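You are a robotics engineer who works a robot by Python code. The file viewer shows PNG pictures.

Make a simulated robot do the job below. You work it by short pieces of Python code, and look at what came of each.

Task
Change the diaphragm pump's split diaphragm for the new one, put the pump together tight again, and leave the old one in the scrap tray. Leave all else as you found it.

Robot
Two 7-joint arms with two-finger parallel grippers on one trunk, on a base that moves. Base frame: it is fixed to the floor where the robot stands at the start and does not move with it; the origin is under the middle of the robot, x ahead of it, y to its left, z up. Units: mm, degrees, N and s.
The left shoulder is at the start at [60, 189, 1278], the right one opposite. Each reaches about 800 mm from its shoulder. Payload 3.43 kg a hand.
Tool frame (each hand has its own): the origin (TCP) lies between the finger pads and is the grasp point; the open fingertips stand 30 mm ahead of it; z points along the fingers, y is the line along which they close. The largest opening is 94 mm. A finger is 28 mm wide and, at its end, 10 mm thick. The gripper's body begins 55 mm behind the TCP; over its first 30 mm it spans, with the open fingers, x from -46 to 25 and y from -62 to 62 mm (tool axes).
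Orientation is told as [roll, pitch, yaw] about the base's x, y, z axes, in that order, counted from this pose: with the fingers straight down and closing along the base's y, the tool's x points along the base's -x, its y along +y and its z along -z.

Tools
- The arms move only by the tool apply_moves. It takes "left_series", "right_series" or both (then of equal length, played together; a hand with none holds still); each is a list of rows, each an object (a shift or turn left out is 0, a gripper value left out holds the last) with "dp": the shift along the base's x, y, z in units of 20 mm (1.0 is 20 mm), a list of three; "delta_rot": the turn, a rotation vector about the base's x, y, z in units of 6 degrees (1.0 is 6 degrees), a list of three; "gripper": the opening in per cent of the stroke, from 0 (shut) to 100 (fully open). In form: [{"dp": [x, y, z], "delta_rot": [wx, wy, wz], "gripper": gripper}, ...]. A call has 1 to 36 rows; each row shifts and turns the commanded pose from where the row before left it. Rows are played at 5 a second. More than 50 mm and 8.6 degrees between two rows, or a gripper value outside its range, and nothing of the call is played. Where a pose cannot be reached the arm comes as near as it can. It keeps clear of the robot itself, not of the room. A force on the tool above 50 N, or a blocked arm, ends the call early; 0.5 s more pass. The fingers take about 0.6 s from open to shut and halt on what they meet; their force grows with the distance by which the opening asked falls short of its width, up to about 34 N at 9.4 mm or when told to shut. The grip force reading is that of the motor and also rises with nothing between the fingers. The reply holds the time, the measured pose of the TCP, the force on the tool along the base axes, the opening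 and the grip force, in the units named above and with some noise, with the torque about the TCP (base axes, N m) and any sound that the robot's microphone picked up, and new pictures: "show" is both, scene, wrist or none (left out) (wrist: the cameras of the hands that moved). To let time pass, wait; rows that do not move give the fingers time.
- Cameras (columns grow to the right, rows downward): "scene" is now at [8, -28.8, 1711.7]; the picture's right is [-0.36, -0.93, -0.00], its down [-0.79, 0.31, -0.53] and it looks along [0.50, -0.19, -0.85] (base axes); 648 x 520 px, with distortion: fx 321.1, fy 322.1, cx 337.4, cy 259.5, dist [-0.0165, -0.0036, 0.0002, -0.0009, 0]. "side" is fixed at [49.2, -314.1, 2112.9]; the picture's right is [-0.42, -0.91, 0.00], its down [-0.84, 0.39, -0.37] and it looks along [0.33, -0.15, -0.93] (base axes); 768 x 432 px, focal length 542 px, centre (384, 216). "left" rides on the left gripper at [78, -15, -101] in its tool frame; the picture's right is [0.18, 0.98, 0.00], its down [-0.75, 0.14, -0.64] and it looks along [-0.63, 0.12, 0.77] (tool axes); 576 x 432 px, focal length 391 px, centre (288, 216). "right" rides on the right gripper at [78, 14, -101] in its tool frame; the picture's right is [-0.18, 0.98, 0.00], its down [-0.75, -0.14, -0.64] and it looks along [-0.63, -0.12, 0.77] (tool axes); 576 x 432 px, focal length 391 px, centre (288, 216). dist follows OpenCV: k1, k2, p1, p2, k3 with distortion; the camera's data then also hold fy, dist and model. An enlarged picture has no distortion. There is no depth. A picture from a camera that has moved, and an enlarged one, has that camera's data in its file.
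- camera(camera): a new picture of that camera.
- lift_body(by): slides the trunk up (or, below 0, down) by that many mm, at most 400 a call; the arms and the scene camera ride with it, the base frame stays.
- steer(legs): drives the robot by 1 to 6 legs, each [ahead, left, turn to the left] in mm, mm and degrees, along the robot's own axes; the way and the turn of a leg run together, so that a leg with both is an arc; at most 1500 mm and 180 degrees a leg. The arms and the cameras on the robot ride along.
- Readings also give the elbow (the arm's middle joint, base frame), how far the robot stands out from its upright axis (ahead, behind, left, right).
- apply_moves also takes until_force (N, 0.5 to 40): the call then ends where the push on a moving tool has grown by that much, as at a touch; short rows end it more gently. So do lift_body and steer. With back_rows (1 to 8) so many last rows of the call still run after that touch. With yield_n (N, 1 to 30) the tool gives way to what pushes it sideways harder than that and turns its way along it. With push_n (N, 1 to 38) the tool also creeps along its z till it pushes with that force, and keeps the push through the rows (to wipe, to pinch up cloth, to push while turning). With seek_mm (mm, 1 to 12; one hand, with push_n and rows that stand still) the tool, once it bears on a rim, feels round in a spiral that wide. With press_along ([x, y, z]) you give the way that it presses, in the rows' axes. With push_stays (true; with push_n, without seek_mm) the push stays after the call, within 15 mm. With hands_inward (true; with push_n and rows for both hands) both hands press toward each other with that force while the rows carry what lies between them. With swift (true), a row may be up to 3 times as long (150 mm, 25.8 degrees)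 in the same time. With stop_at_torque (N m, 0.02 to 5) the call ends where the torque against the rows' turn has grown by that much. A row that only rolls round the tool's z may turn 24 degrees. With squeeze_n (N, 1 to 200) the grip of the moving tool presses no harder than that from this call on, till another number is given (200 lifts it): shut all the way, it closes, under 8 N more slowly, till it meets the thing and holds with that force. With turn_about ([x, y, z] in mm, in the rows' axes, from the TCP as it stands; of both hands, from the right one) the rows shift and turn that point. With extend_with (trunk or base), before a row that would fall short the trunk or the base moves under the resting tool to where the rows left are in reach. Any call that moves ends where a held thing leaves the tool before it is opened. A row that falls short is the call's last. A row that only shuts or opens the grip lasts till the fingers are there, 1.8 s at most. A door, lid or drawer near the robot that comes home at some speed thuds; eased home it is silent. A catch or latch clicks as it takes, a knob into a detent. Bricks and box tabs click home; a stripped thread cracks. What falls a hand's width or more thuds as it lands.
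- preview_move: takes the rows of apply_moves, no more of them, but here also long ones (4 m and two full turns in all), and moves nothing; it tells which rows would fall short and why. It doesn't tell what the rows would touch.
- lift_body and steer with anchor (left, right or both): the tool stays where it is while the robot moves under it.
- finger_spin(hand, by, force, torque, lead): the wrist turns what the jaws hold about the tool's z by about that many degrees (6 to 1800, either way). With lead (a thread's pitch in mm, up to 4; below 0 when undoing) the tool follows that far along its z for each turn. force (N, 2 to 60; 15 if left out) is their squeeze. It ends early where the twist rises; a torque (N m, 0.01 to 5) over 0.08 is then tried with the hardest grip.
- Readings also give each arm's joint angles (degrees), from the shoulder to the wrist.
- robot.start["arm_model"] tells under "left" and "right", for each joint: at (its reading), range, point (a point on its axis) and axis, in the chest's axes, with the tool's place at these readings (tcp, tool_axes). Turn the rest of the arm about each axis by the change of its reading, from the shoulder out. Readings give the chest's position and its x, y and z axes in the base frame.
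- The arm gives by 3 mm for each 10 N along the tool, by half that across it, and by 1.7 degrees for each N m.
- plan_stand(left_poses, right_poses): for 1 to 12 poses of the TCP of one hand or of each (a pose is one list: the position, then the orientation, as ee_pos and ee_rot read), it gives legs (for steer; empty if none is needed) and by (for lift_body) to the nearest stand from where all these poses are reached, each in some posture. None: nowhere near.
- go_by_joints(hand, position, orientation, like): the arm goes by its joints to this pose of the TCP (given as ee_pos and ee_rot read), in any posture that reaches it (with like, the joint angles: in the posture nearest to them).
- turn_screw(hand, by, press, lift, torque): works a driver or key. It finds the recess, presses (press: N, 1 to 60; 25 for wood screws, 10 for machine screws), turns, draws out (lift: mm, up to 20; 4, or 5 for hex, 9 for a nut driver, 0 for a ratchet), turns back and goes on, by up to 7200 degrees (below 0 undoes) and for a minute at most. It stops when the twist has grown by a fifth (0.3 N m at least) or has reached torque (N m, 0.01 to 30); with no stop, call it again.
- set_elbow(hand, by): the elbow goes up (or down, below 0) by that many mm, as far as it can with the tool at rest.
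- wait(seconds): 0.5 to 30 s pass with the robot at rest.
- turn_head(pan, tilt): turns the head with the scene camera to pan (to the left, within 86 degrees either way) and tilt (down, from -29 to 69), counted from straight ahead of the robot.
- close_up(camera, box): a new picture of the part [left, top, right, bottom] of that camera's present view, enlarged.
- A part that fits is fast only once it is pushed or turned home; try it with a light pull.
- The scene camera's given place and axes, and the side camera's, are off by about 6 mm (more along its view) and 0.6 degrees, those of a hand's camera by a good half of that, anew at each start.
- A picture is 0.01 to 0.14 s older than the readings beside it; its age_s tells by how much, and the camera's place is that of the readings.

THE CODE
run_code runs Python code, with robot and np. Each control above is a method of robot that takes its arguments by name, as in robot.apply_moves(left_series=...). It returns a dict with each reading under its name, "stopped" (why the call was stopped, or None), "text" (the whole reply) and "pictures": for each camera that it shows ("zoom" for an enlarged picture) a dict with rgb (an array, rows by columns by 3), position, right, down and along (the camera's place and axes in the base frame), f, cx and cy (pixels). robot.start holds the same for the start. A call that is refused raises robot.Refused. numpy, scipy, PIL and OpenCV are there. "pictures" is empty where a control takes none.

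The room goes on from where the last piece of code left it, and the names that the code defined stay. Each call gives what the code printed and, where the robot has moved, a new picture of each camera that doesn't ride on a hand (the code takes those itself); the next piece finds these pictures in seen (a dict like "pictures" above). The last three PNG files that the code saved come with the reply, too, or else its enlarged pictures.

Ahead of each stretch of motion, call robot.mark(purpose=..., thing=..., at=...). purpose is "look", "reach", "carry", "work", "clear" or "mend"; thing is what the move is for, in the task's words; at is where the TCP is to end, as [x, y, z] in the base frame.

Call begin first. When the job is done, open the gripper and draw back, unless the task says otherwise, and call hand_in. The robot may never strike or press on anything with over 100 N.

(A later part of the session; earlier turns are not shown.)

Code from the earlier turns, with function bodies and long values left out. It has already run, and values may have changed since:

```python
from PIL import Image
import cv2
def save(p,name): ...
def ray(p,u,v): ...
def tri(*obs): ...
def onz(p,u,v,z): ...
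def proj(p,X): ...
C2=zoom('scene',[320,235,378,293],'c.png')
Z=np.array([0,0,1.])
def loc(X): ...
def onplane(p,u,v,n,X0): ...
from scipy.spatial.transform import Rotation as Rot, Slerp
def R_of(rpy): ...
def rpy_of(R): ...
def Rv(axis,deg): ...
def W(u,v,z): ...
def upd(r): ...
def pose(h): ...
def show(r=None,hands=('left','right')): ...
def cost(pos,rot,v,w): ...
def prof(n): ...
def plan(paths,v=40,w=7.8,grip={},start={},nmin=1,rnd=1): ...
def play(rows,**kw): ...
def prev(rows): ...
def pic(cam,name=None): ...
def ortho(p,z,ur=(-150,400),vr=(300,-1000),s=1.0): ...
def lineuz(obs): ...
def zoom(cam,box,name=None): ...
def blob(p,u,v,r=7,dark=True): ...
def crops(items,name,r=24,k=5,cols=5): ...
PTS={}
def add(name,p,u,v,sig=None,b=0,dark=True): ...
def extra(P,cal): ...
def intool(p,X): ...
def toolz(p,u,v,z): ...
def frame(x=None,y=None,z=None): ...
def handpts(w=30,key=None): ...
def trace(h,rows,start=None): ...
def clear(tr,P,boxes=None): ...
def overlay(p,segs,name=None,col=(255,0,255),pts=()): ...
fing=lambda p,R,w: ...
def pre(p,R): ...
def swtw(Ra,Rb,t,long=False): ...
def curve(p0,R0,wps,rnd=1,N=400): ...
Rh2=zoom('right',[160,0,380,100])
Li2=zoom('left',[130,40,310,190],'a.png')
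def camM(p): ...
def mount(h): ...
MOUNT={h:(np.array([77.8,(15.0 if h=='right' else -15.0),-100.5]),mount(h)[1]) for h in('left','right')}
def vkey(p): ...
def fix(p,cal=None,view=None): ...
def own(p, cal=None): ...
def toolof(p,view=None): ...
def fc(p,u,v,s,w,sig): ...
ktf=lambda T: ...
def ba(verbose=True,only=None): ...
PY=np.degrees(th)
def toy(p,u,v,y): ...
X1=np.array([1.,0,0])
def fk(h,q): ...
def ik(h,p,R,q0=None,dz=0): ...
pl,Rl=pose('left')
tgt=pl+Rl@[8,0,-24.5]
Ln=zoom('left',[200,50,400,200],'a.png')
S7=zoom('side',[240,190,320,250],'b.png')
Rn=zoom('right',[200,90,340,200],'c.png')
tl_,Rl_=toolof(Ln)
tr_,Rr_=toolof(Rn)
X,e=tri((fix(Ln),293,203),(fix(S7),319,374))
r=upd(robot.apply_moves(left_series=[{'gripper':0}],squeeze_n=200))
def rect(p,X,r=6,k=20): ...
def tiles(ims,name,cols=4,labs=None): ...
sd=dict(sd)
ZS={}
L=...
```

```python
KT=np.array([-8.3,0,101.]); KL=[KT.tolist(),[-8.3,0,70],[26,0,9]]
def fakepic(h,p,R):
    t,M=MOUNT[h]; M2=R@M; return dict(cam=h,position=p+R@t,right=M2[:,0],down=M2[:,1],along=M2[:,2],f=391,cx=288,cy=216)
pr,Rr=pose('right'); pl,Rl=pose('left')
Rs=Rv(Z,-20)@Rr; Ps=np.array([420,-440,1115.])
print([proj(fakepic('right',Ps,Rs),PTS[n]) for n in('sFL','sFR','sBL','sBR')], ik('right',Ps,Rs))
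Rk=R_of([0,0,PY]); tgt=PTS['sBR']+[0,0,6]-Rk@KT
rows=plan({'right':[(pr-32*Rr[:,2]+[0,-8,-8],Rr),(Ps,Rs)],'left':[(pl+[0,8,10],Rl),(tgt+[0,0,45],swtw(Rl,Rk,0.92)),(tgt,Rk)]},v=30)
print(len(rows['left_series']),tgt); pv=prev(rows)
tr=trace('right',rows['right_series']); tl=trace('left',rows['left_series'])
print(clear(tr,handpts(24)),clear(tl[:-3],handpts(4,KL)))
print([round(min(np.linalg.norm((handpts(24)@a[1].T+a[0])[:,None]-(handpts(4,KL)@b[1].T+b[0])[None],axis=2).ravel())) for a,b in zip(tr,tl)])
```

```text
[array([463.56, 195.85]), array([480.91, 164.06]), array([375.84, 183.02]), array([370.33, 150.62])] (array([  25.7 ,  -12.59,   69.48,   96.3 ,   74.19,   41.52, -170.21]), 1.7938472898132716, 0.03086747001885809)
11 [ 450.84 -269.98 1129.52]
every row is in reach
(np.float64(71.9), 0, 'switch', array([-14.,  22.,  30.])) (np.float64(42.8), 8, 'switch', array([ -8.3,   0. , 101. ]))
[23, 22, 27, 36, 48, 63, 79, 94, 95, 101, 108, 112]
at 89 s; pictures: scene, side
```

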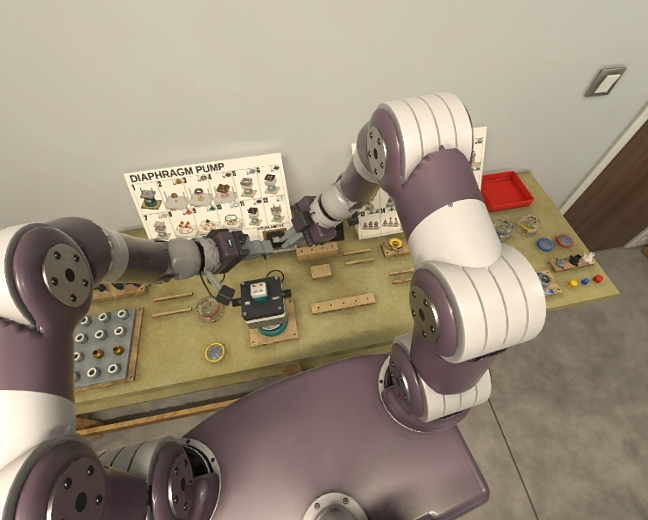

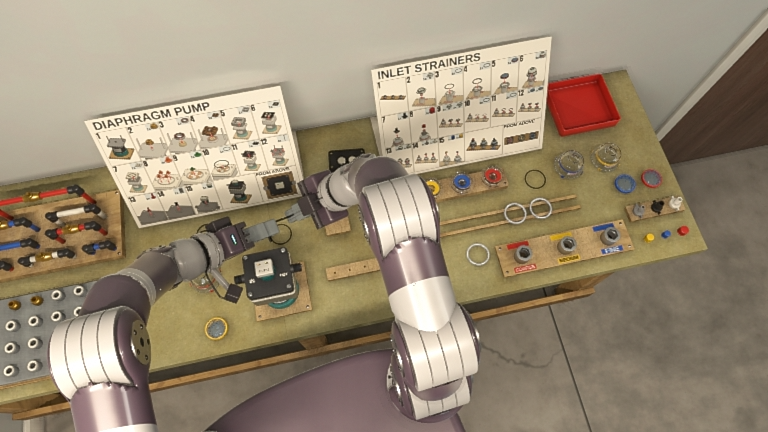

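```python
Rs=Rv([1,0,0],-6)@Rv(Z,-20)@Rr; Ps=np.array([460,-440,1120.])
print([proj(fakepic('right',Ps,Rs),PTS[n]) for n in('sFL','sFR','sBL','sBR')], ik('right',Ps,Rs))
rows=plan({'right':[(pr-32*Rr[:,2]+[0,-8,-8],Rr),(Ps,Rs)],'left':[(pl+[0,8,10],Rl),(tgt+[0,0,45],swtw(Rl,Rk,0.92)),(tgt,Rk)]},v=25,w=6.5)
pv=prev(rows)
if 'every row' in pv['text']:
    robot.mark(purpose='reach',thing='back right cover screw',at=tgt.tolist())
    r=upd(robot.apply_moves(right_series=[{'gripper':22}]))
    r=play(rows); show(r)
def zoomat(cam,X,half=30,name=None):
    p=pic(cam); c=proj(fix(p),X); Hh,Ww=p['rgb'].shape[:2]; hw=half*Ww/Hh
    cx=np.clip(c[0],hw,Ww-hw); cy=np.clip(c[1],half,Hh-half)
    return zoom(cam,[int(cx-hw),int(cy-half),int(cx+hw),int(cy+half)],name)
def look(n):
    a=zoomat('left',PTS[n],36); b=zoomat('right',PTS[n],36); t,R=toolof(a); T=t+R@KT
    ims=[overlay(p,[],pts=[PTS[n],T]) for p in(a,b)]
    Image.fromarray(np.hstack(ims)).save('a.png')
    print('tip-screw by readings',T-PTS[n],'pred screw',proj(fix(a),PTS[n]),proj(fix(b),PTS[n])+[576,0],'tip',proj(fix(a),T),proj(fix(b),T)+[576,0])
    return a,b
La,Rb_=look('sBR')
```

```text
[array([510.04, 228.27]), array([542.85, 192.46]), array([415.56, 210.88]), array([421.96, 173.74])] (array([  19.25,   -8.89,   66.26,   90.96,   71.37,   34.65, -162.86]), 9.105170960957325, 0.022348879727474118)
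every row is in reach
t 92.9 stopped: None
  left pos [452.6, -271.5, 1130.1] rot [0.1, 0.0, -12.9] F [0.6, -0.6, -0.6] T [-0.01, -0.03, 0.02] w 3.1 gf 33.7 q [-31.5, 24.5, 23.2, 88.5, -0.1, 43.8, 21.3]
  right pos [461.7, -439.9, 1118.4] rot [-24.6, -28.4, 85.0] F [-0.4, 0.3, -0.1] T [0.01, 0.02, -0.04] w 20.4 gf 0.1 q [18.5, -1.9, 55.3, 98.8, 76.6, 33.1, -168.5]
tip-screw by readings [ 2.84 -0.7   7.22] pred screw [289.46 219.28] [864.12 216.49] tip [282.89 282.64] [828.87 265.33]
at 93 s; pictures: scene, side, a.png
```

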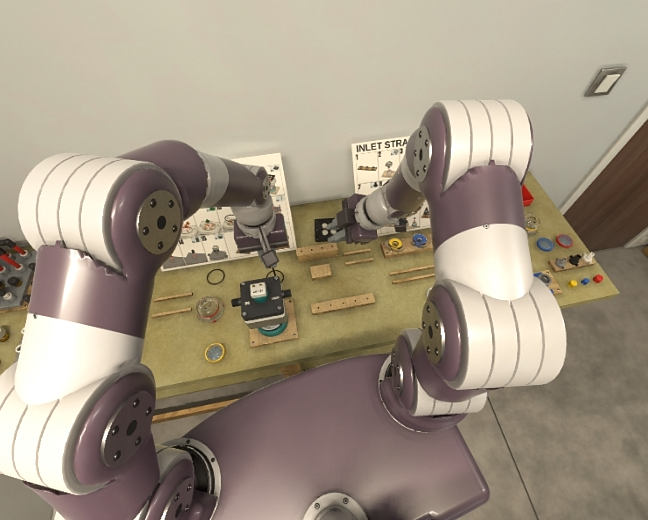

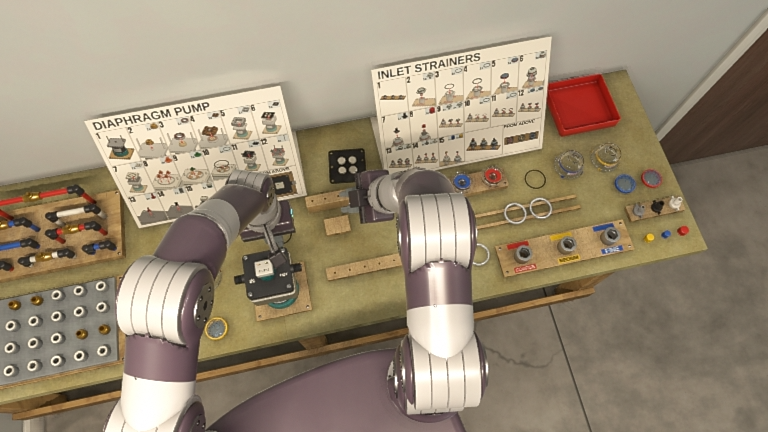

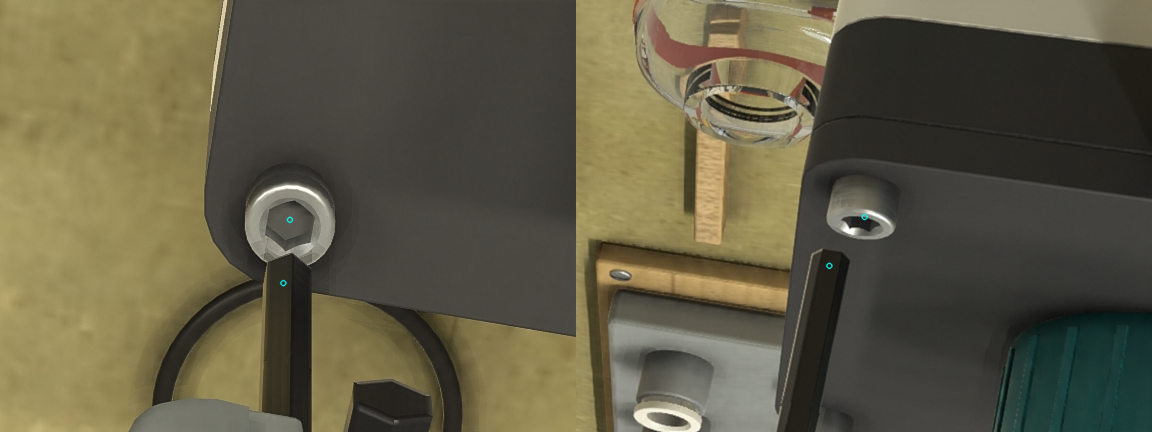

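```python
def offs(a,b,sa,sb,ka,kb):
    S,e1=tri((fix(a),*sa),(fix(b),sb[0]-576,sb[1])); K,e2=tri((fix(a),*ka),(fix(b),kb[0]-576,kb[1])); t,R=toolof(a)
    print('screw',S,e1,'tip',K,e2,'tip-screw',K-S,'tip in tool',R.T@(K-t)); return K-S,R.T@(K-t),S
d,kt,S=offs(La,Rb_,(289.5,226),(860.5,221),(288,274),(832.5,258))
tiles([rect(La,S),rect(Rb_,S)],'b.png')
```

```text
screw [ 459.28 -271.79 1023.18] [0.0, 0.0] tip [ 461.59 -272.01 1028.5 ] [0.1, 0.1] tip-screw [ 2.31 -0.23  5.32] tip in tool [ -8.03   0.41 102.26]
at 93 s; pictures: b.png
```

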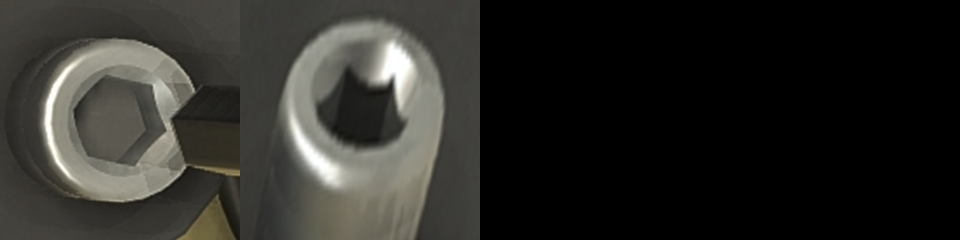

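```python
KT=np.array([-8.0,0.3,102.3])
def dp(v): return {'dp':(np.array(v,float)/20).tolist()}
def setin(d,depth=5,f=4):
    z0=toolof(pic('left'))[0][2]
    rows=[dp([-d[0]*0.7,-d[1]*0.7,-(d[2]-2)*0.5]),dp([-d[0]*0.3,-d[1]*0.3,-(d[2]-2)*0.5])]+[dp([0,0,-1])]*int(depth+2)
    r=upd(robot.apply_moves(left_series=rows,until_force=f)); show(r,['left'])
    print('tip below top',(z0-toolof(pic('left'))[0][2])-d[2]); return r
robot.mark(purpose='work',thing='back right cover screw',at=(pose('left')[0]-d-[0,0,3]).tolist())
r=setin(d); La,Rb_=look('sBR')
```

```text
t 95.2 stopped: stopped in row 9 (left hand): the force on the tool changed by as much as was asked; the commanded pose now lies on the row's line, as far along as the tool got
  left pos [450.9, -270.0, 1122.6] rot [0.0, 0.1, -12.9] F [0.0, -0.1, -0.8] T [-0.07, 0.04, -0.02] w 3.1 gf 34.2 q [-31.6, 24.8, 23.9, 88.9, 0.1, 42.5, 21.2]
tip below top 2.480235828707464
tip-screw by readings [ 0.26  1.16 -1.86] pred screw [291.53 220.57] [865.98 216.47] tip [304.81 214.15] [867.97 207.1 ]
at 95 s; pictures: scene, side, a.png
```

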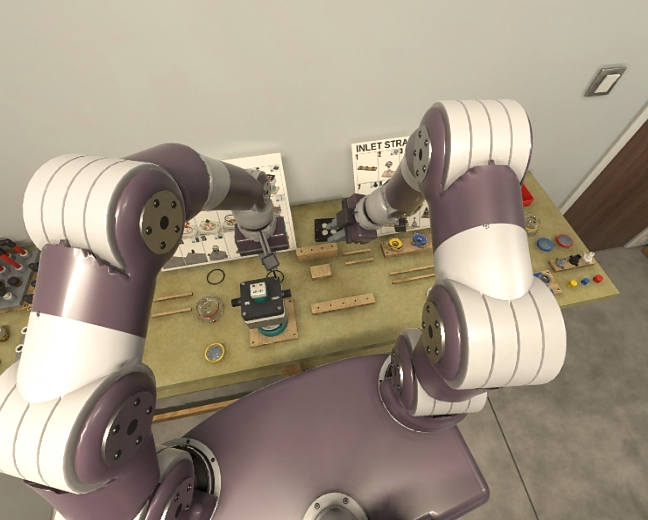

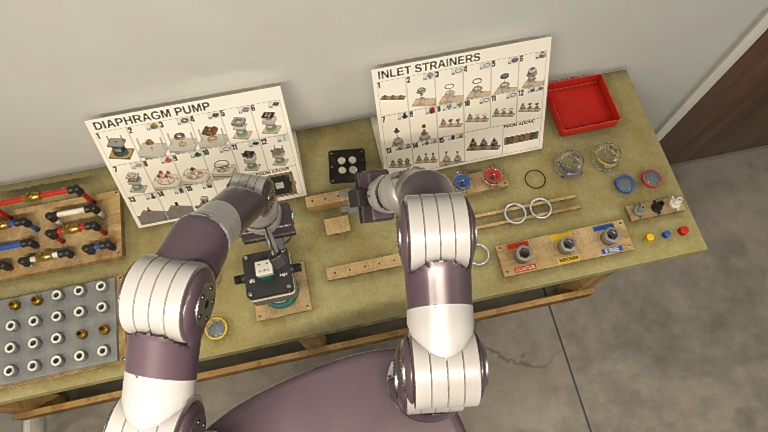

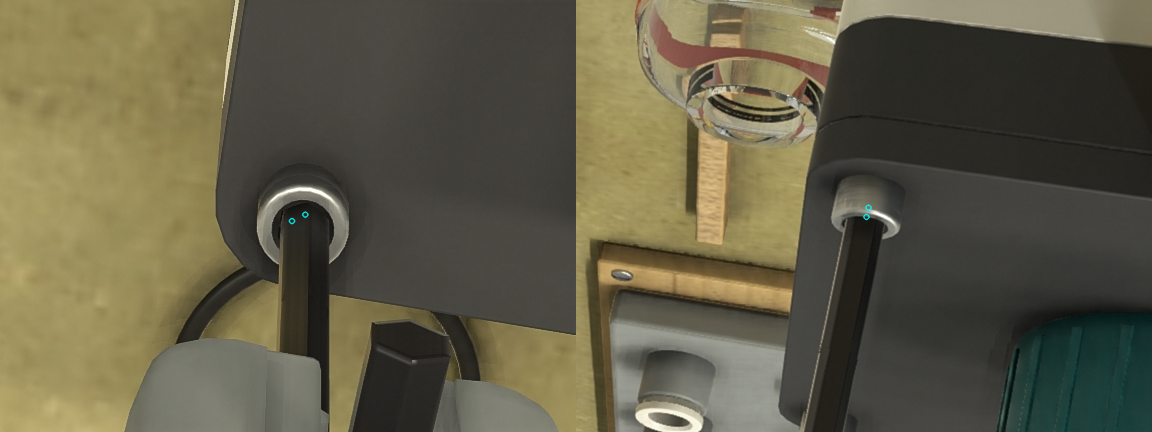

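```python
def turn(deg,dz=0,step=7,**kw):
    n=max(1,int(np.ceil(abs(deg)/step))); R=pose('left')[1]
    rows=[{'dp':[0,0,dz/n/20],'delta_rot':[0,0,deg/n/6]} for i in range(n)]
    r=upd(robot.apply_moves(left_series=rows,turn_about=(R@KT).tolist(),**kw))
    p,R=pose('left'); print('yaw',r['left_ee_rot'],'F',r['left_force'],'T',r['left_wrist_torque'],'w',r['left_width'],'tip',p+R@KT,r['stopped']); return r
r=turn(6,-1.0)
for i in range(3):
    r=turn(6)
    if r['left_width']>5.5 or np.hypot(*r['left_force'][:2])>6: break
La,Rb_=look('sBR')
```

```text
yaw [0.0, -0.1, -6.7] F [0.4, -0.8, 1.7] T [-0.05, -0.08, -0.03] w 3.1 tip [ 458.66 -272.46 1020.11] None
yaw [0.3, 0.2, -0.6] F [0.3, 0.0, 3.0] T [0.01, -0.06, -0.06] w 3.1 tip [ 458.15 -271.44 1020.38] None
yaw [0.2, -0.1, 5.3] F [1.4, -0.6, 1.4] T [-0.03, -0.17, -0.02] w 3.1 tip [ 458.48 -270.99 1020.72] None
yaw [0.0, -0.4, 11.2] F [1.5, -0.5, 1.6] T [-0.03, -0.19, -0.04] w 3.1 tip [ 458.59 -271.31 1021.16] None
tip-screw by readings [-1.66  0.71 -2.24] pred screw [290.53 220.42] [865.75 216.17] tip [304.89 196.06] [883.77 203.25]
at 97 s; pictures: scene, side, a.png
```

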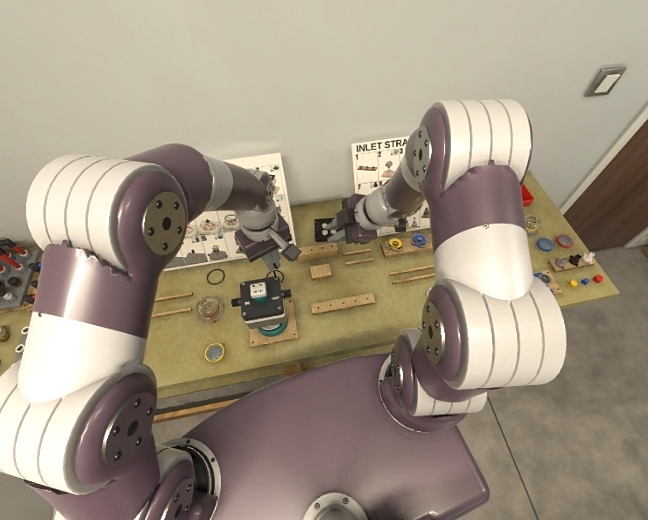

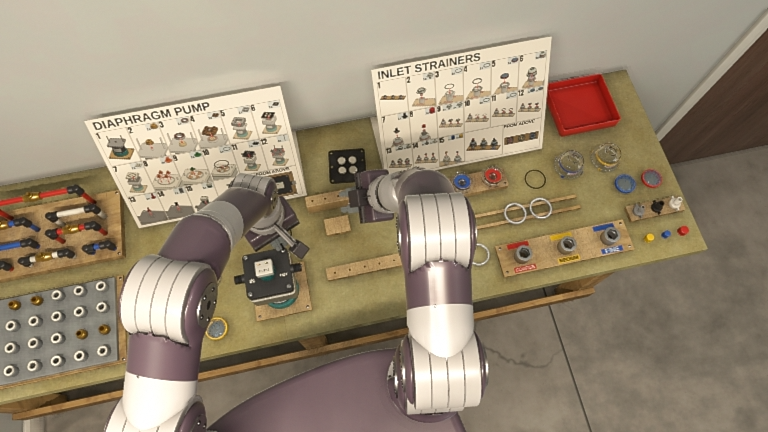

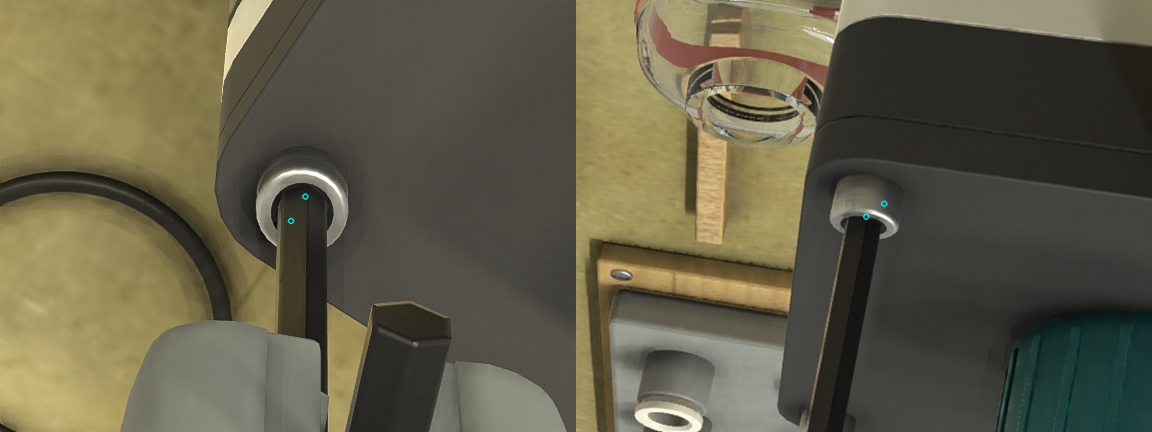

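```python
r=upd(robot.apply_moves(left_series=[{'dp':[0.03,-0.01,-0.03],'delta_rot':[0,0,1]}]*1+[{'delta_rot':[0,0,1]}],turn_about=(pose('left')[1]@KT).tolist())); show(r,['left'])
r=turn(14); r=turn(14)
La,Rb_=look('sBR')
```

```text
t 98.4 stopped: None
  left pos [450.2, -275.3, 1122.2] rot [0.0, 0.0, 23.3] F [0.0, 0.3, 5.9] T [0.02, -0.08, 0.01] w 3.1 gf 33.7 q [-32.2, 25.3, 23.7, 88.1, -0.1, 42.8, 58.3]
yaw [-0.2, 0.0, 36.9] F [0.9, -0.6, 6.1] T [0.01, -0.16, -0.03] w 3.1 tip [ 458.03 -272.04 1020.2 ] None
yaw [0.4, 0.3, 51.3] F [0.4, 0.1, 2.5] T [0.04, -0.04, -0.02] w 3.1 tip [ 457.18 -271.54 1020.56] None
tip-screw by readings [-0.33  0.12 -1.65] pred screw [288.92 216.03] [865.63 220.23] tip [292.81 207.87] [870.94 208.82]
at 100 s; pictures: scene, side, a.png
```

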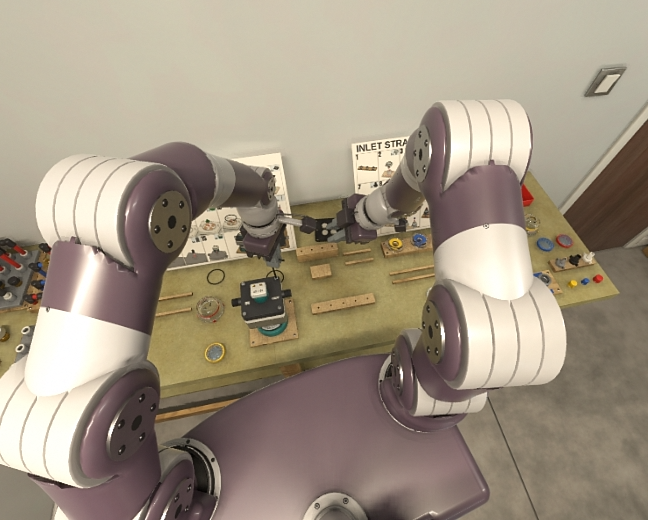

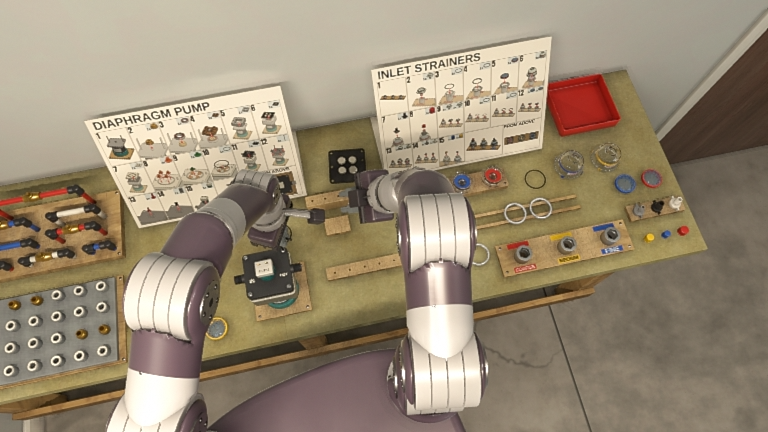

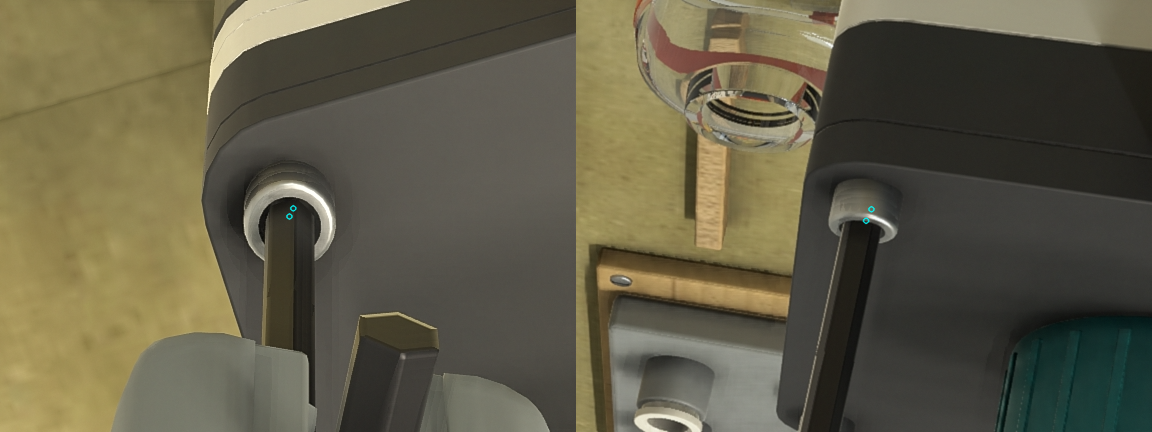

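```python
r=turn(30,step=8)
r=upd(robot.apply_moves(left_series=[dp([0,0,4]),dp([0,0,8])])); show(r,['left'])
La,Rb_=look('sBR')
tiles([rect(La,S),rect(Rb_,S)],'b.png')
```

```text
yaw [0.1, 0.0, 81.2] F [0.1, -0.7, 3.3] T [-0.1, -0.07, -0.02] w 3.1 tip [ 457.95 -272.32 1020.8 ] None
t 102.0 stopped: None
  left pos [455.9, -280.5, 1133.3] rot [0.2, -0.2, 81.2] F [-0.3, -0.4, 0.4] T [0.0, -0.02, 0.0] w 3.1 gf 33.9 q [-32.3, 25.9, 22.5, 86.3, -0.1, 45.6, 116.2]
tip-screw by readings [-1.56 -0.28  8.3 ] pred screw [293.83 221.13] [865.81 221.48] tip [310.64 256.25] [866.36 282.19]
at 102 s; pictures: scene, side, a.png, b.png
```

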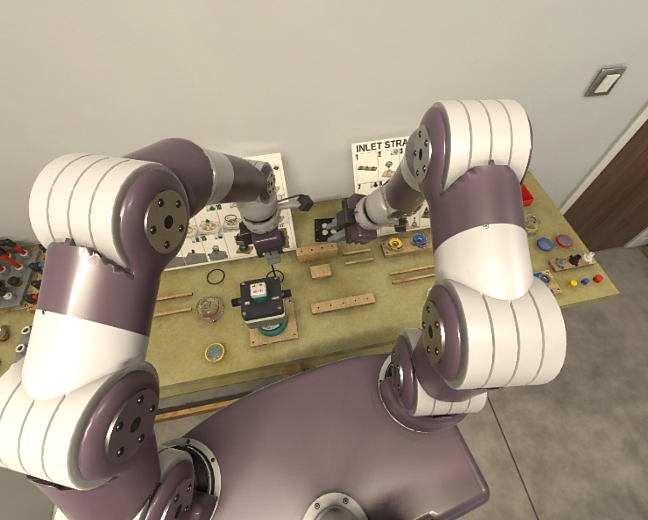

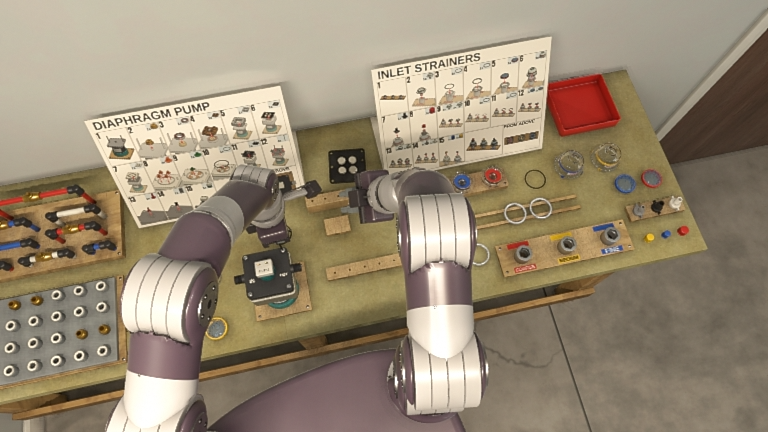

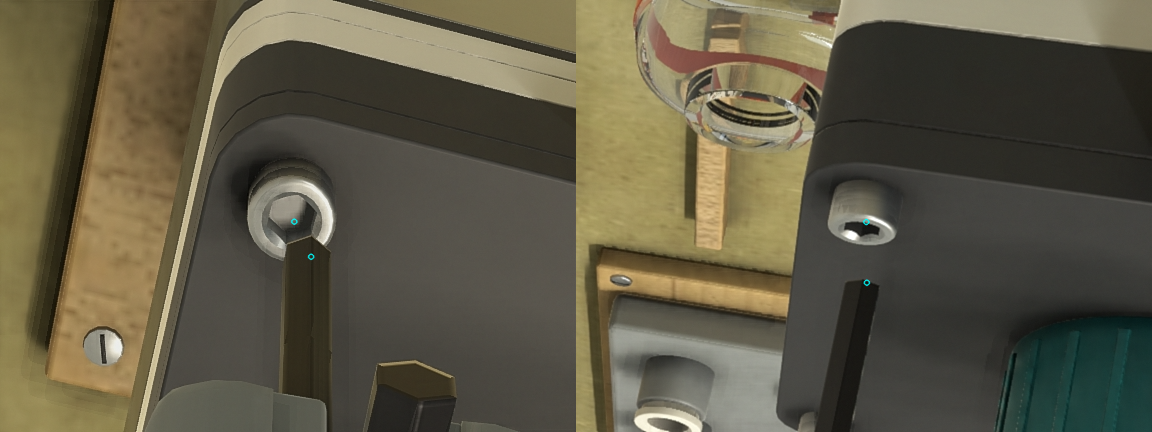

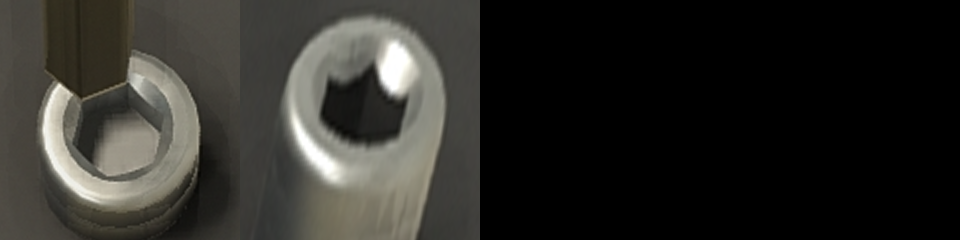

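```python
def lpose():
    t,R=toolof(pic('left')); p,R2=pose('left'); return (t+p)/2,Rot.from_matrix([R,R2]).mean().as_matrix()
def keyto(X,yaw,up=10,v=30):
    p,R=lpose(); T0=p+R@KT; Rk=R_of([0,0,yaw]); X=np.array(X,float); wps=[]
    for s in (0.15,0.35,0.5,0.65,0.85,1):
        Ri=swtw(R,Rk,s); f=np.clip((s-0.05)/0.9,0,1); f=f*f*(3-2*f)
        Ti=T0+(X-T0)*f+Z*up*np.sin(np.pi*s); wps.append((Ti-Ri@KT,Ri))
    rows=plan({'left':wps},v=v,start={'left':(p,R)}); return rows,wps[-1][0]
for n in('sFL','sFR','sBL','sBR'): PTS[n]=PTS[n]+[0.2,0,0.4]
rows,tgt=keyto(PTS['sFR']+[0,0,5],PY)
robot.mark(purpose='reach',thing='front right cover screw',at=tgt.tolist())
r=play(rows); show(r,['left']); La,Rb_=look('sFR')
```

```text
t 105.4 stopped: None
  left pos [375.4, -253.7, 1129.8] rot [0.0, 0.5, -12.4] F [-0.4, 0.7, 0.3] T [-0.01, 0.02, 0.04] w 3.1 gf 33.3 q [-36.2, 11.6, 29.1, 103.6, 0.5, 36.1, 26.1]
tip-screw by readings [0.49 0.14 5.25] pred screw [291.55 221.59] [949.54 220.37] tip [293.09 249.97] [939.69 262.95]
at 105 s; pictures: scene, side, a.png
```

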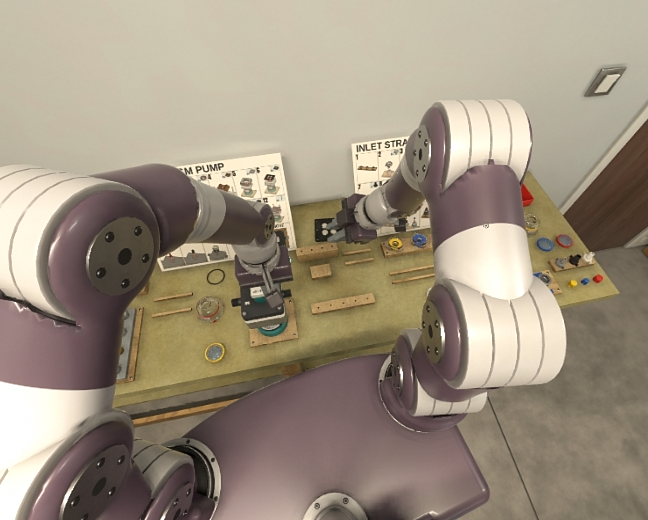

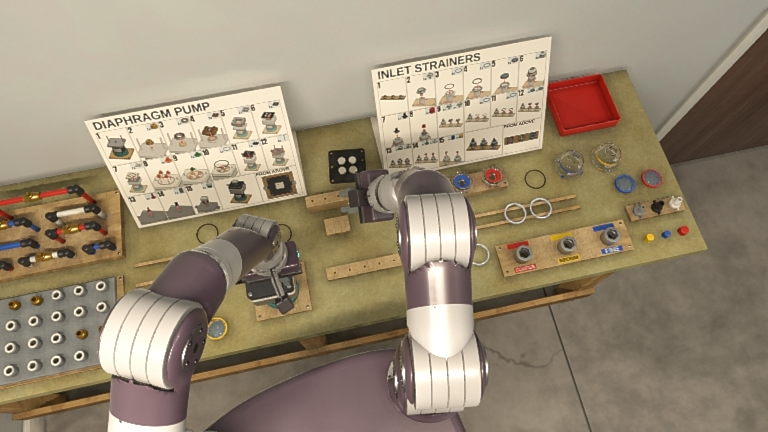

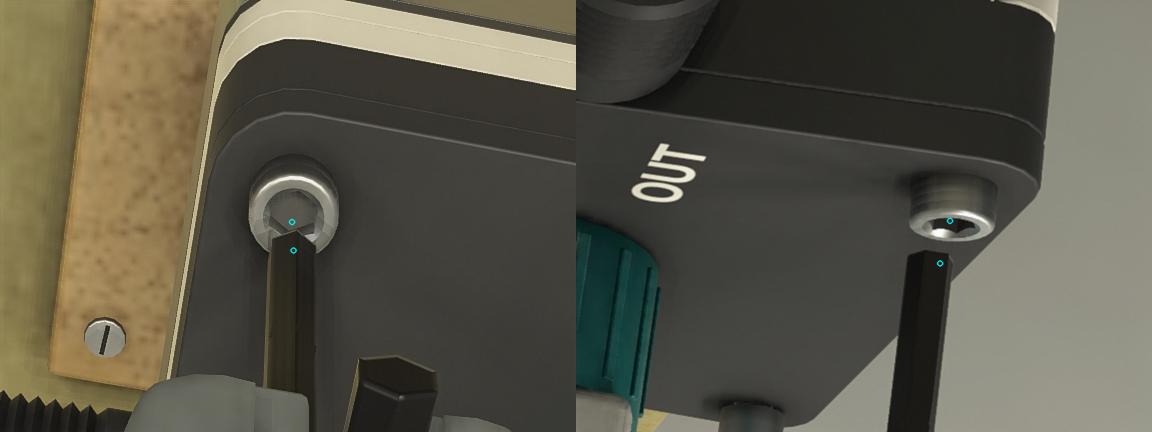

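```python
d,kt,S=offs(La,Rb_,(294,215),(952,225),(292.5,252),(930,260))
robot.mark(purpose='work',thing='front right cover screw',at=(pose('left')[0]-d-[0,0,3]).tolist())
r=setin(d)
if r['stopped'] and np.hypot(*r['left_force'][:2])<3:
    r=turn(24,-1.0,step=3,stop_at_torque=0.1)
La,Rb_=look('sFR')
```

```text
screw [ 380.82 -253.89 1023.16] [0.2, 0.2] tip [ 382.49 -254.06 1027.69] [0.3, 0.3] tip-screw [ 1.67 -0.16  4.53] tip in tool [ -8.65   0.47 102.7 ]
t 107.3 stopped: stopped in row 7 (left hand): the force on the tool changed by as much as was asked; the commanded pose now lies on the row's line, as far along as the tool got
  left pos [373.7, -253.4, 1126.1] rot [0.0, 0.4, -12.3] F [0.1, -0.6, -0.9] T [0.0, 0.01, -0.02] w 3.1 gf 34.2 q [-36.3, 11.7, 29.6, 103.9, 0.4, 35.2, 26.4]
tip below top -1.162314167859222
yaw [-0.3, 0.1, 11.3] F [0.8, 0.5, 0.8] T [0.02, -0.06, 0.03] w 3.1 tip [ 380.92 -252.7  1023.89] None
tip-screw by readings [-0.93  0.56  0.64] pred screw [289.26 218.26] [946.13 220.4 ] tip [298.79 214.19] [954.81 228.22]
at 109 s; pictures: scene, side, a.png
```

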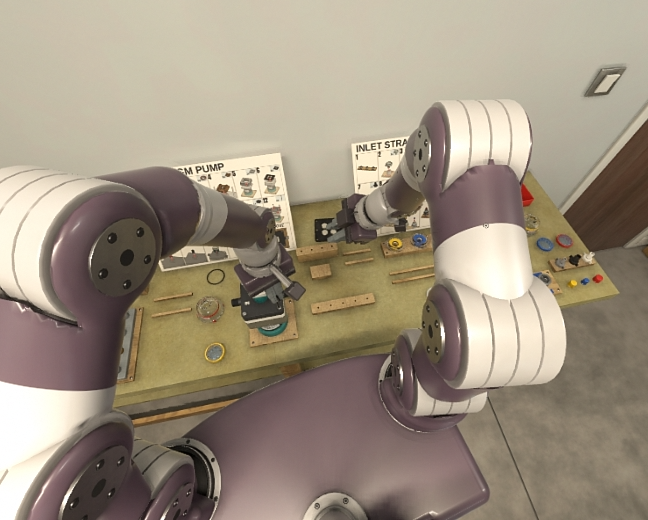

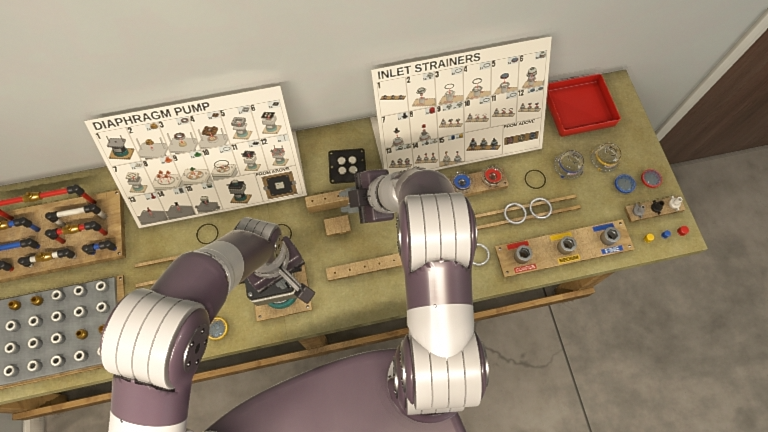

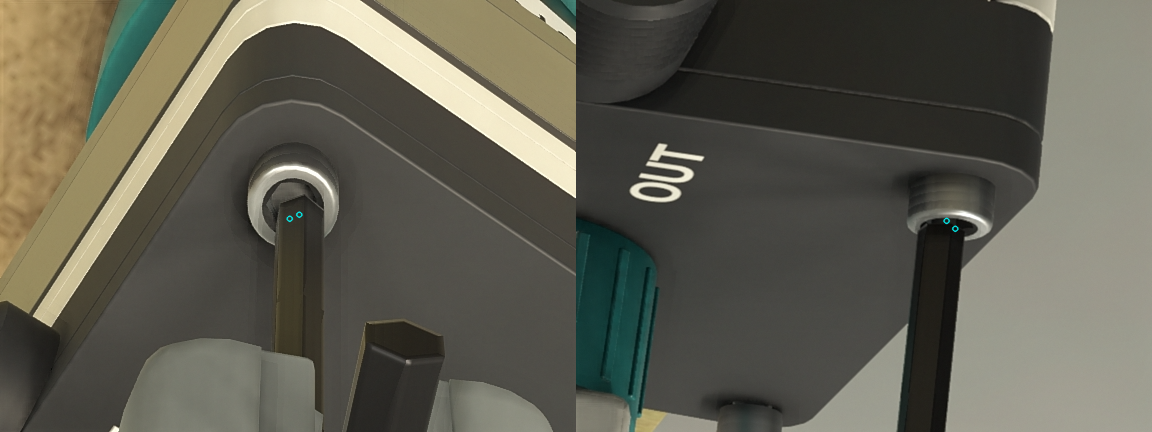

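```python
KT=np.array([-8.4,0.4,102.5])
d,kt,S=offs(La,Rb_,(293,206),(950,224),(299,217),(941,227))
robot.mark(purpose='mend',thing='front right cover screw',at=(pose('left')[0]-d-[0,0,3]).tolist())
z0=lpose()[0][2]
rows=[{'dp':[-d[0]/20/2,-d[1]/20/2,0],'delta_rot':[0,0,1]}]*2+[{'delta_rot':[0,0,1]}]*4+[{}]*4
r=upd(robot.apply_moves(left_series=rows,turn_about=(pose('left')[1]@KT).tolist(),push_n=4)); print(r['text'].split('head pan')[-1]); show(r,['left']); print('sunk',z0-lpose()[0][2])
La,Rb_=look('sFR')
```

```text
screw [ 380.53 -254.23 1023.06] [0.4, 0.4] tip [ 381.29 -253.35 1023.1 ] [0.5, 0.5] tip-screw [0.76 0.87 0.04] tip in tool [ -8.94   0.42 102.69]
, tilt: [-21.1, 57.7]
t 111.5 stopped: None
  left pos [374.4, -258.6, 1126.0] rot [-0.1, 0.6, 47.5] F [-0.2, 0.3, 3.2] T [-0.01, 0.05, -0.02] w 3.1 gf 34.0 q [-36.8, 12.3, 29.3, 103.1, 1.1, 35.1, 86.1]
sunk 0.22477945229297802
tip-screw by readings [-2.17  0.24  0.11] pred screw [289.13 220.98] [946.59 220.17] tip [311.04 211.39] [969.05 223.48]
at 111 s; pictures: scene, side, a.png
```

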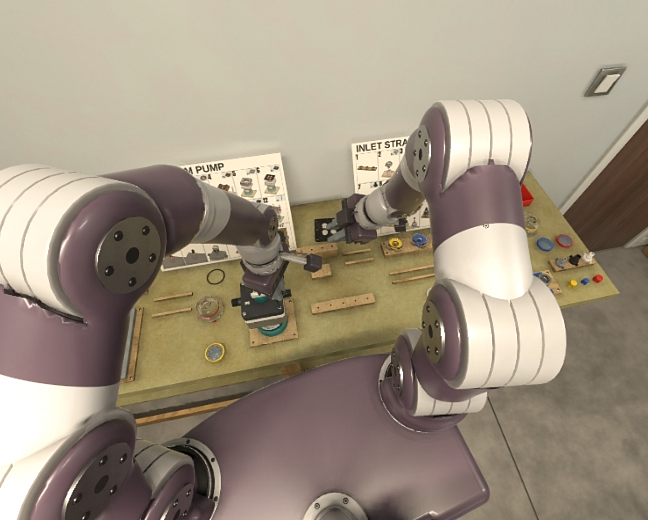

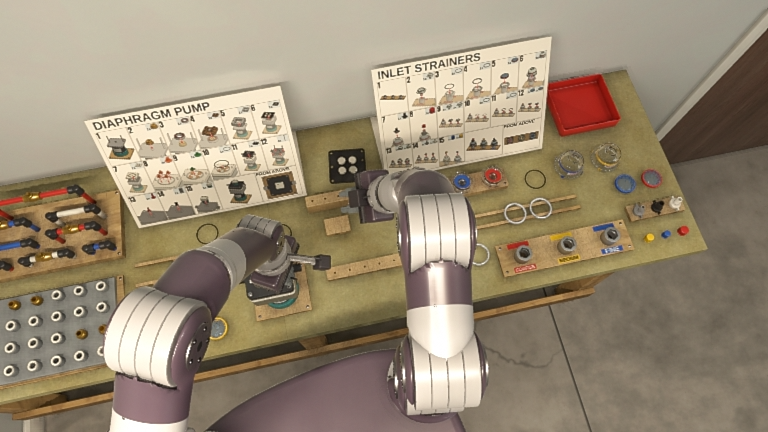

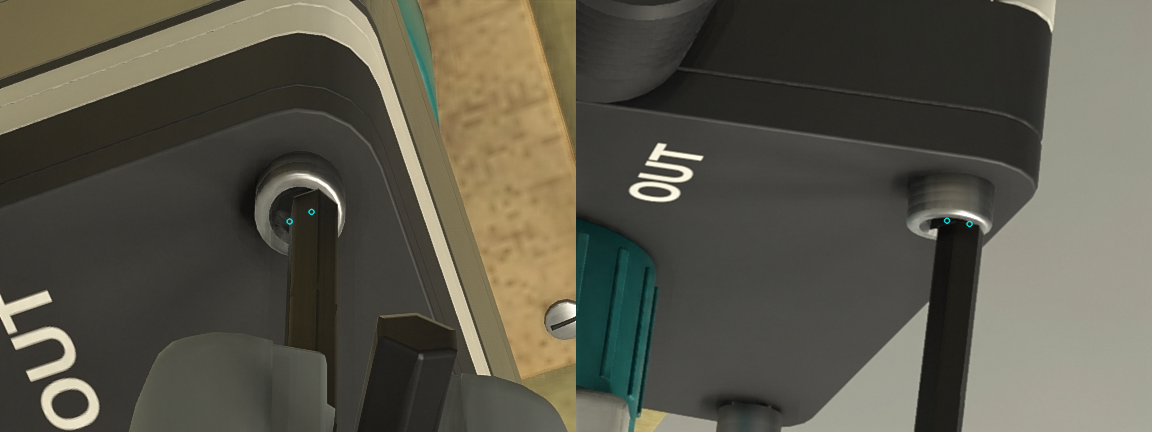

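```python
d,kt,S=offs(La,Rb_,(300,214),(950,224),(314,211),(959.5,226))
z0=lpose()[0][2]
r=upd(robot.apply_moves(left_series=[dp([-d[0]/2,-d[1]/2,1.8]),dp([-d[0]/2,-d[1]/2,0]),{}]+[dp([0,0,-1])]*6,until_force=4)); show(r,['left']); print('sunk',z0-lpose()[0][2])
La,Rb_=look('sFR')
```

```text
screw [ 380.54 -254.24 1023.15] [0.5, 0.5] tip [ 379.48 -253.74 1023.05] [0.6, 0.6] tip-screw [-1.06  0.5  -0.1 ] tip in tool [ -8.78   0.31 102.42]
t 113.7 stopped: stopped in row 8 (left hand): the force on the tool changed by as much as was asked; the commanded pose now lies on the row's line, as far along as the tool got
  left pos [376.5, -260.5, 1122.0] rot [0.0, 0.4, 47.4] F [-0.6, 1.4, -0.3] T [0.1, 0.02, -0.02] w 3.1 gf 34.4 q [-37.0, 12.9, 29.5, 102.8, 0.8, 34.8, 86.5]
sunk 3.1830656234926664
tip-screw by readings [-1.38  0.37 -2.22] pred screw [289.69 220.48] [949.3  220.37] tip [305.19 205.77] [965.33 204.8 ]
at 114 s; pictures: scene, side, a.png
```

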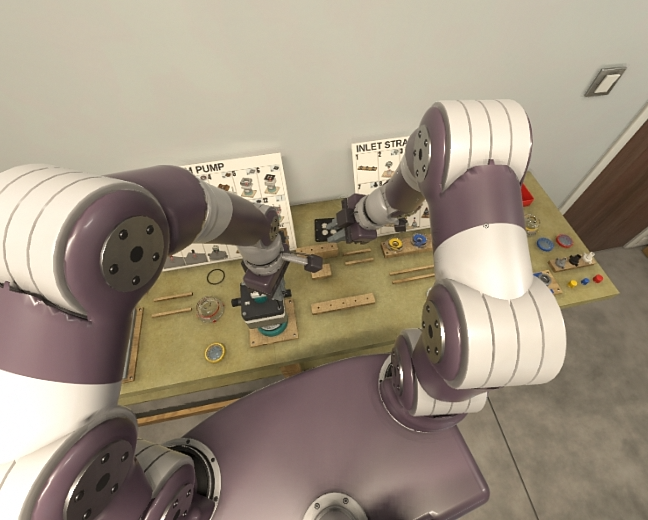

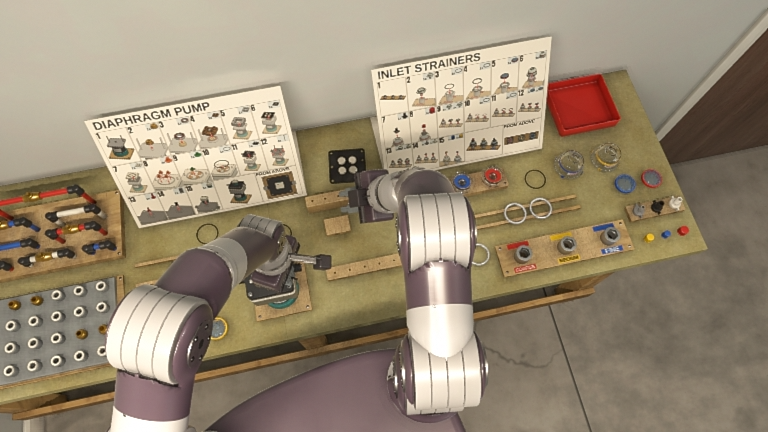

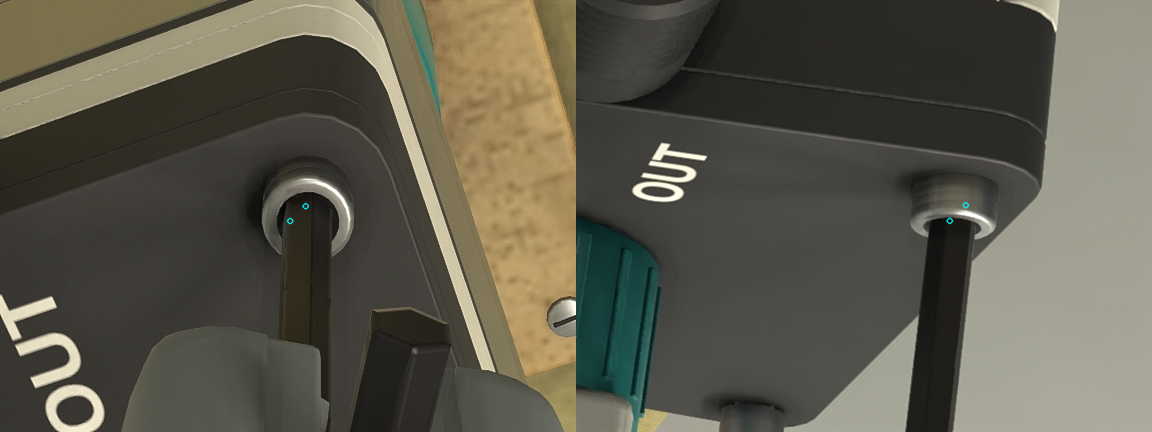

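```python
robot.mark(purpose='work',thing='front right cover screw',at=pose('left')[0].tolist())
r=turn(24,-1.0,step=3,stop_at_torque=0.1)
```

```text
yaw [0.0, 0.0, 71.4] F [-1.1, 0.3, -0.9] T [-0.01, 0.09, -0.03] w 3.1 tip [ 381.2  -254.41 1020.1 ] None
at 116 s; pictures: scene, side
```

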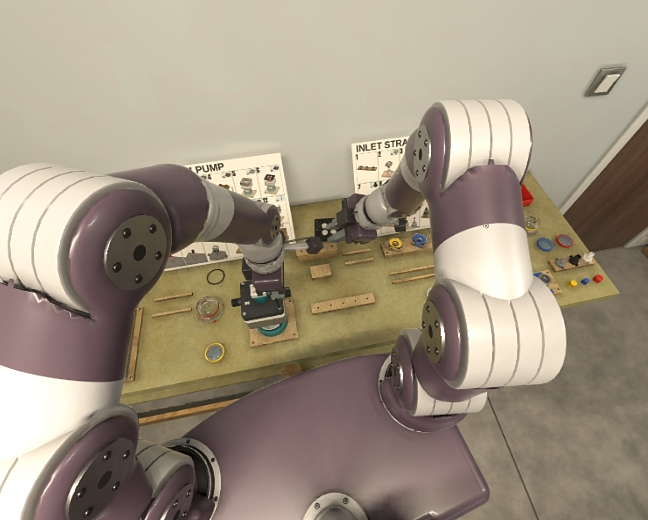

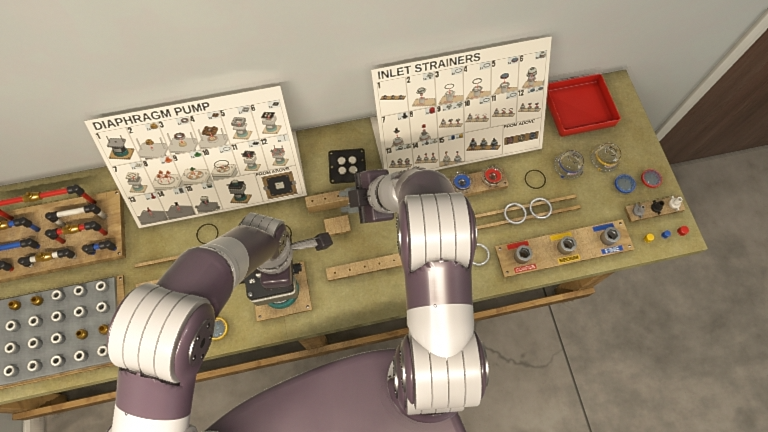

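```python
PTS['sFR']=np.array([380.7,-254.1,1023.1]); PTS['sBR']=np.array([459.1,-271.8,1023.3]); PTS['sFL']=np.array([398.0,-176.2,1023.6]); PTS['sBL']=np.array([476.2,-193.7,1023.1])
PC=np.mean([PTS[n] for n in('sBL','sBR','sFL','sFR')],0)*[1,1,0]
pl,Rl=lpose(); pr,Rr=pose('right')
RLs=Rv([1,0,0],-22)@R_of([0,0,-80]); PLs=np.array([415,0,1140.])
print([proj(fakepic('left',PLs,RLs),PTS[n]) for n in('sFL','sFR','sBL','sBR')], ik('left',PLs,RLs,[-10,10,30,110,40,40,-90]))
Rg=R_of([0,0,PY+90]); tgt=PTS['sFR']+[0,0,42]
rows=plan({'left':[(pl+[0,0,22],Rl),(pl+[5,70,42],swtw(Rl,RLs,0.3)),(PLs,RLs)],'right':[(pr+[-10,10,0],swtw(Rr,Rg,0.25)),(tgt+[5,-30,35],swtw(Rr,Rg,0.9)),(tgt,Rg)]},grip={'right':18})
print(len(rows['left_series'])); pv=prev(rows)
tr=trace('right',rows['right_series']); tl=trace('left',rows['left_series'])
print(clear(tr,handpts(18)),clear(tl[3:],handpts(4,KL)))
print([round(min(np.linalg.norm((handpts(24)@a[1].T+a[0])[:,None]-(handpts(4,KL)@b[1].T+b[0])[None],axis=2).ravel())) for a,b in zip(tr,tl)])
print([ (np.round(loc(p+R@KT))).tolist() for p,R in tl[:10]])
```

```text
[array([220. , 175.6]), array([189.43, 210.02]), array([299.16, 209.48]), array([259.36, 236.98])] (array([  22.46,   27.33,   -2.87,  127.47,   32.76,   40.61, -127.21]), 14.388506692929774, 0.004867636952235897)
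23
every row is in reach
(np.float64(7.1), 23, 'switch', array([-14., -19.,  30.])) (np.float64(21.2), 2, 'switch', array([ -8.3,   0. , 101. ]))
[50, 56, 63, 73, 86, 102, 117, 119, 119, 120, 122, 126, 130, 136, 142, 140, 138, 138, 139, 143, 153, 165, 174, 179]
[[-40.0, -40.0, 1020.0], [-40.0, -40.0, 1033.0], [-40.0, -41.0, 1045.0], [-40.0, -37.0, 1051.0], [-40.0, -28.0, 1056.0], [-40.0, -17.0, 1059.0], [-41.0, -5.0, 1061.0], [-42.0, 7.0, 1062.0], [-43.0, 18.0, 1063.0], [-43.0, 27.0, 1063.0]]
at 116 s; pictures: scene, side
```

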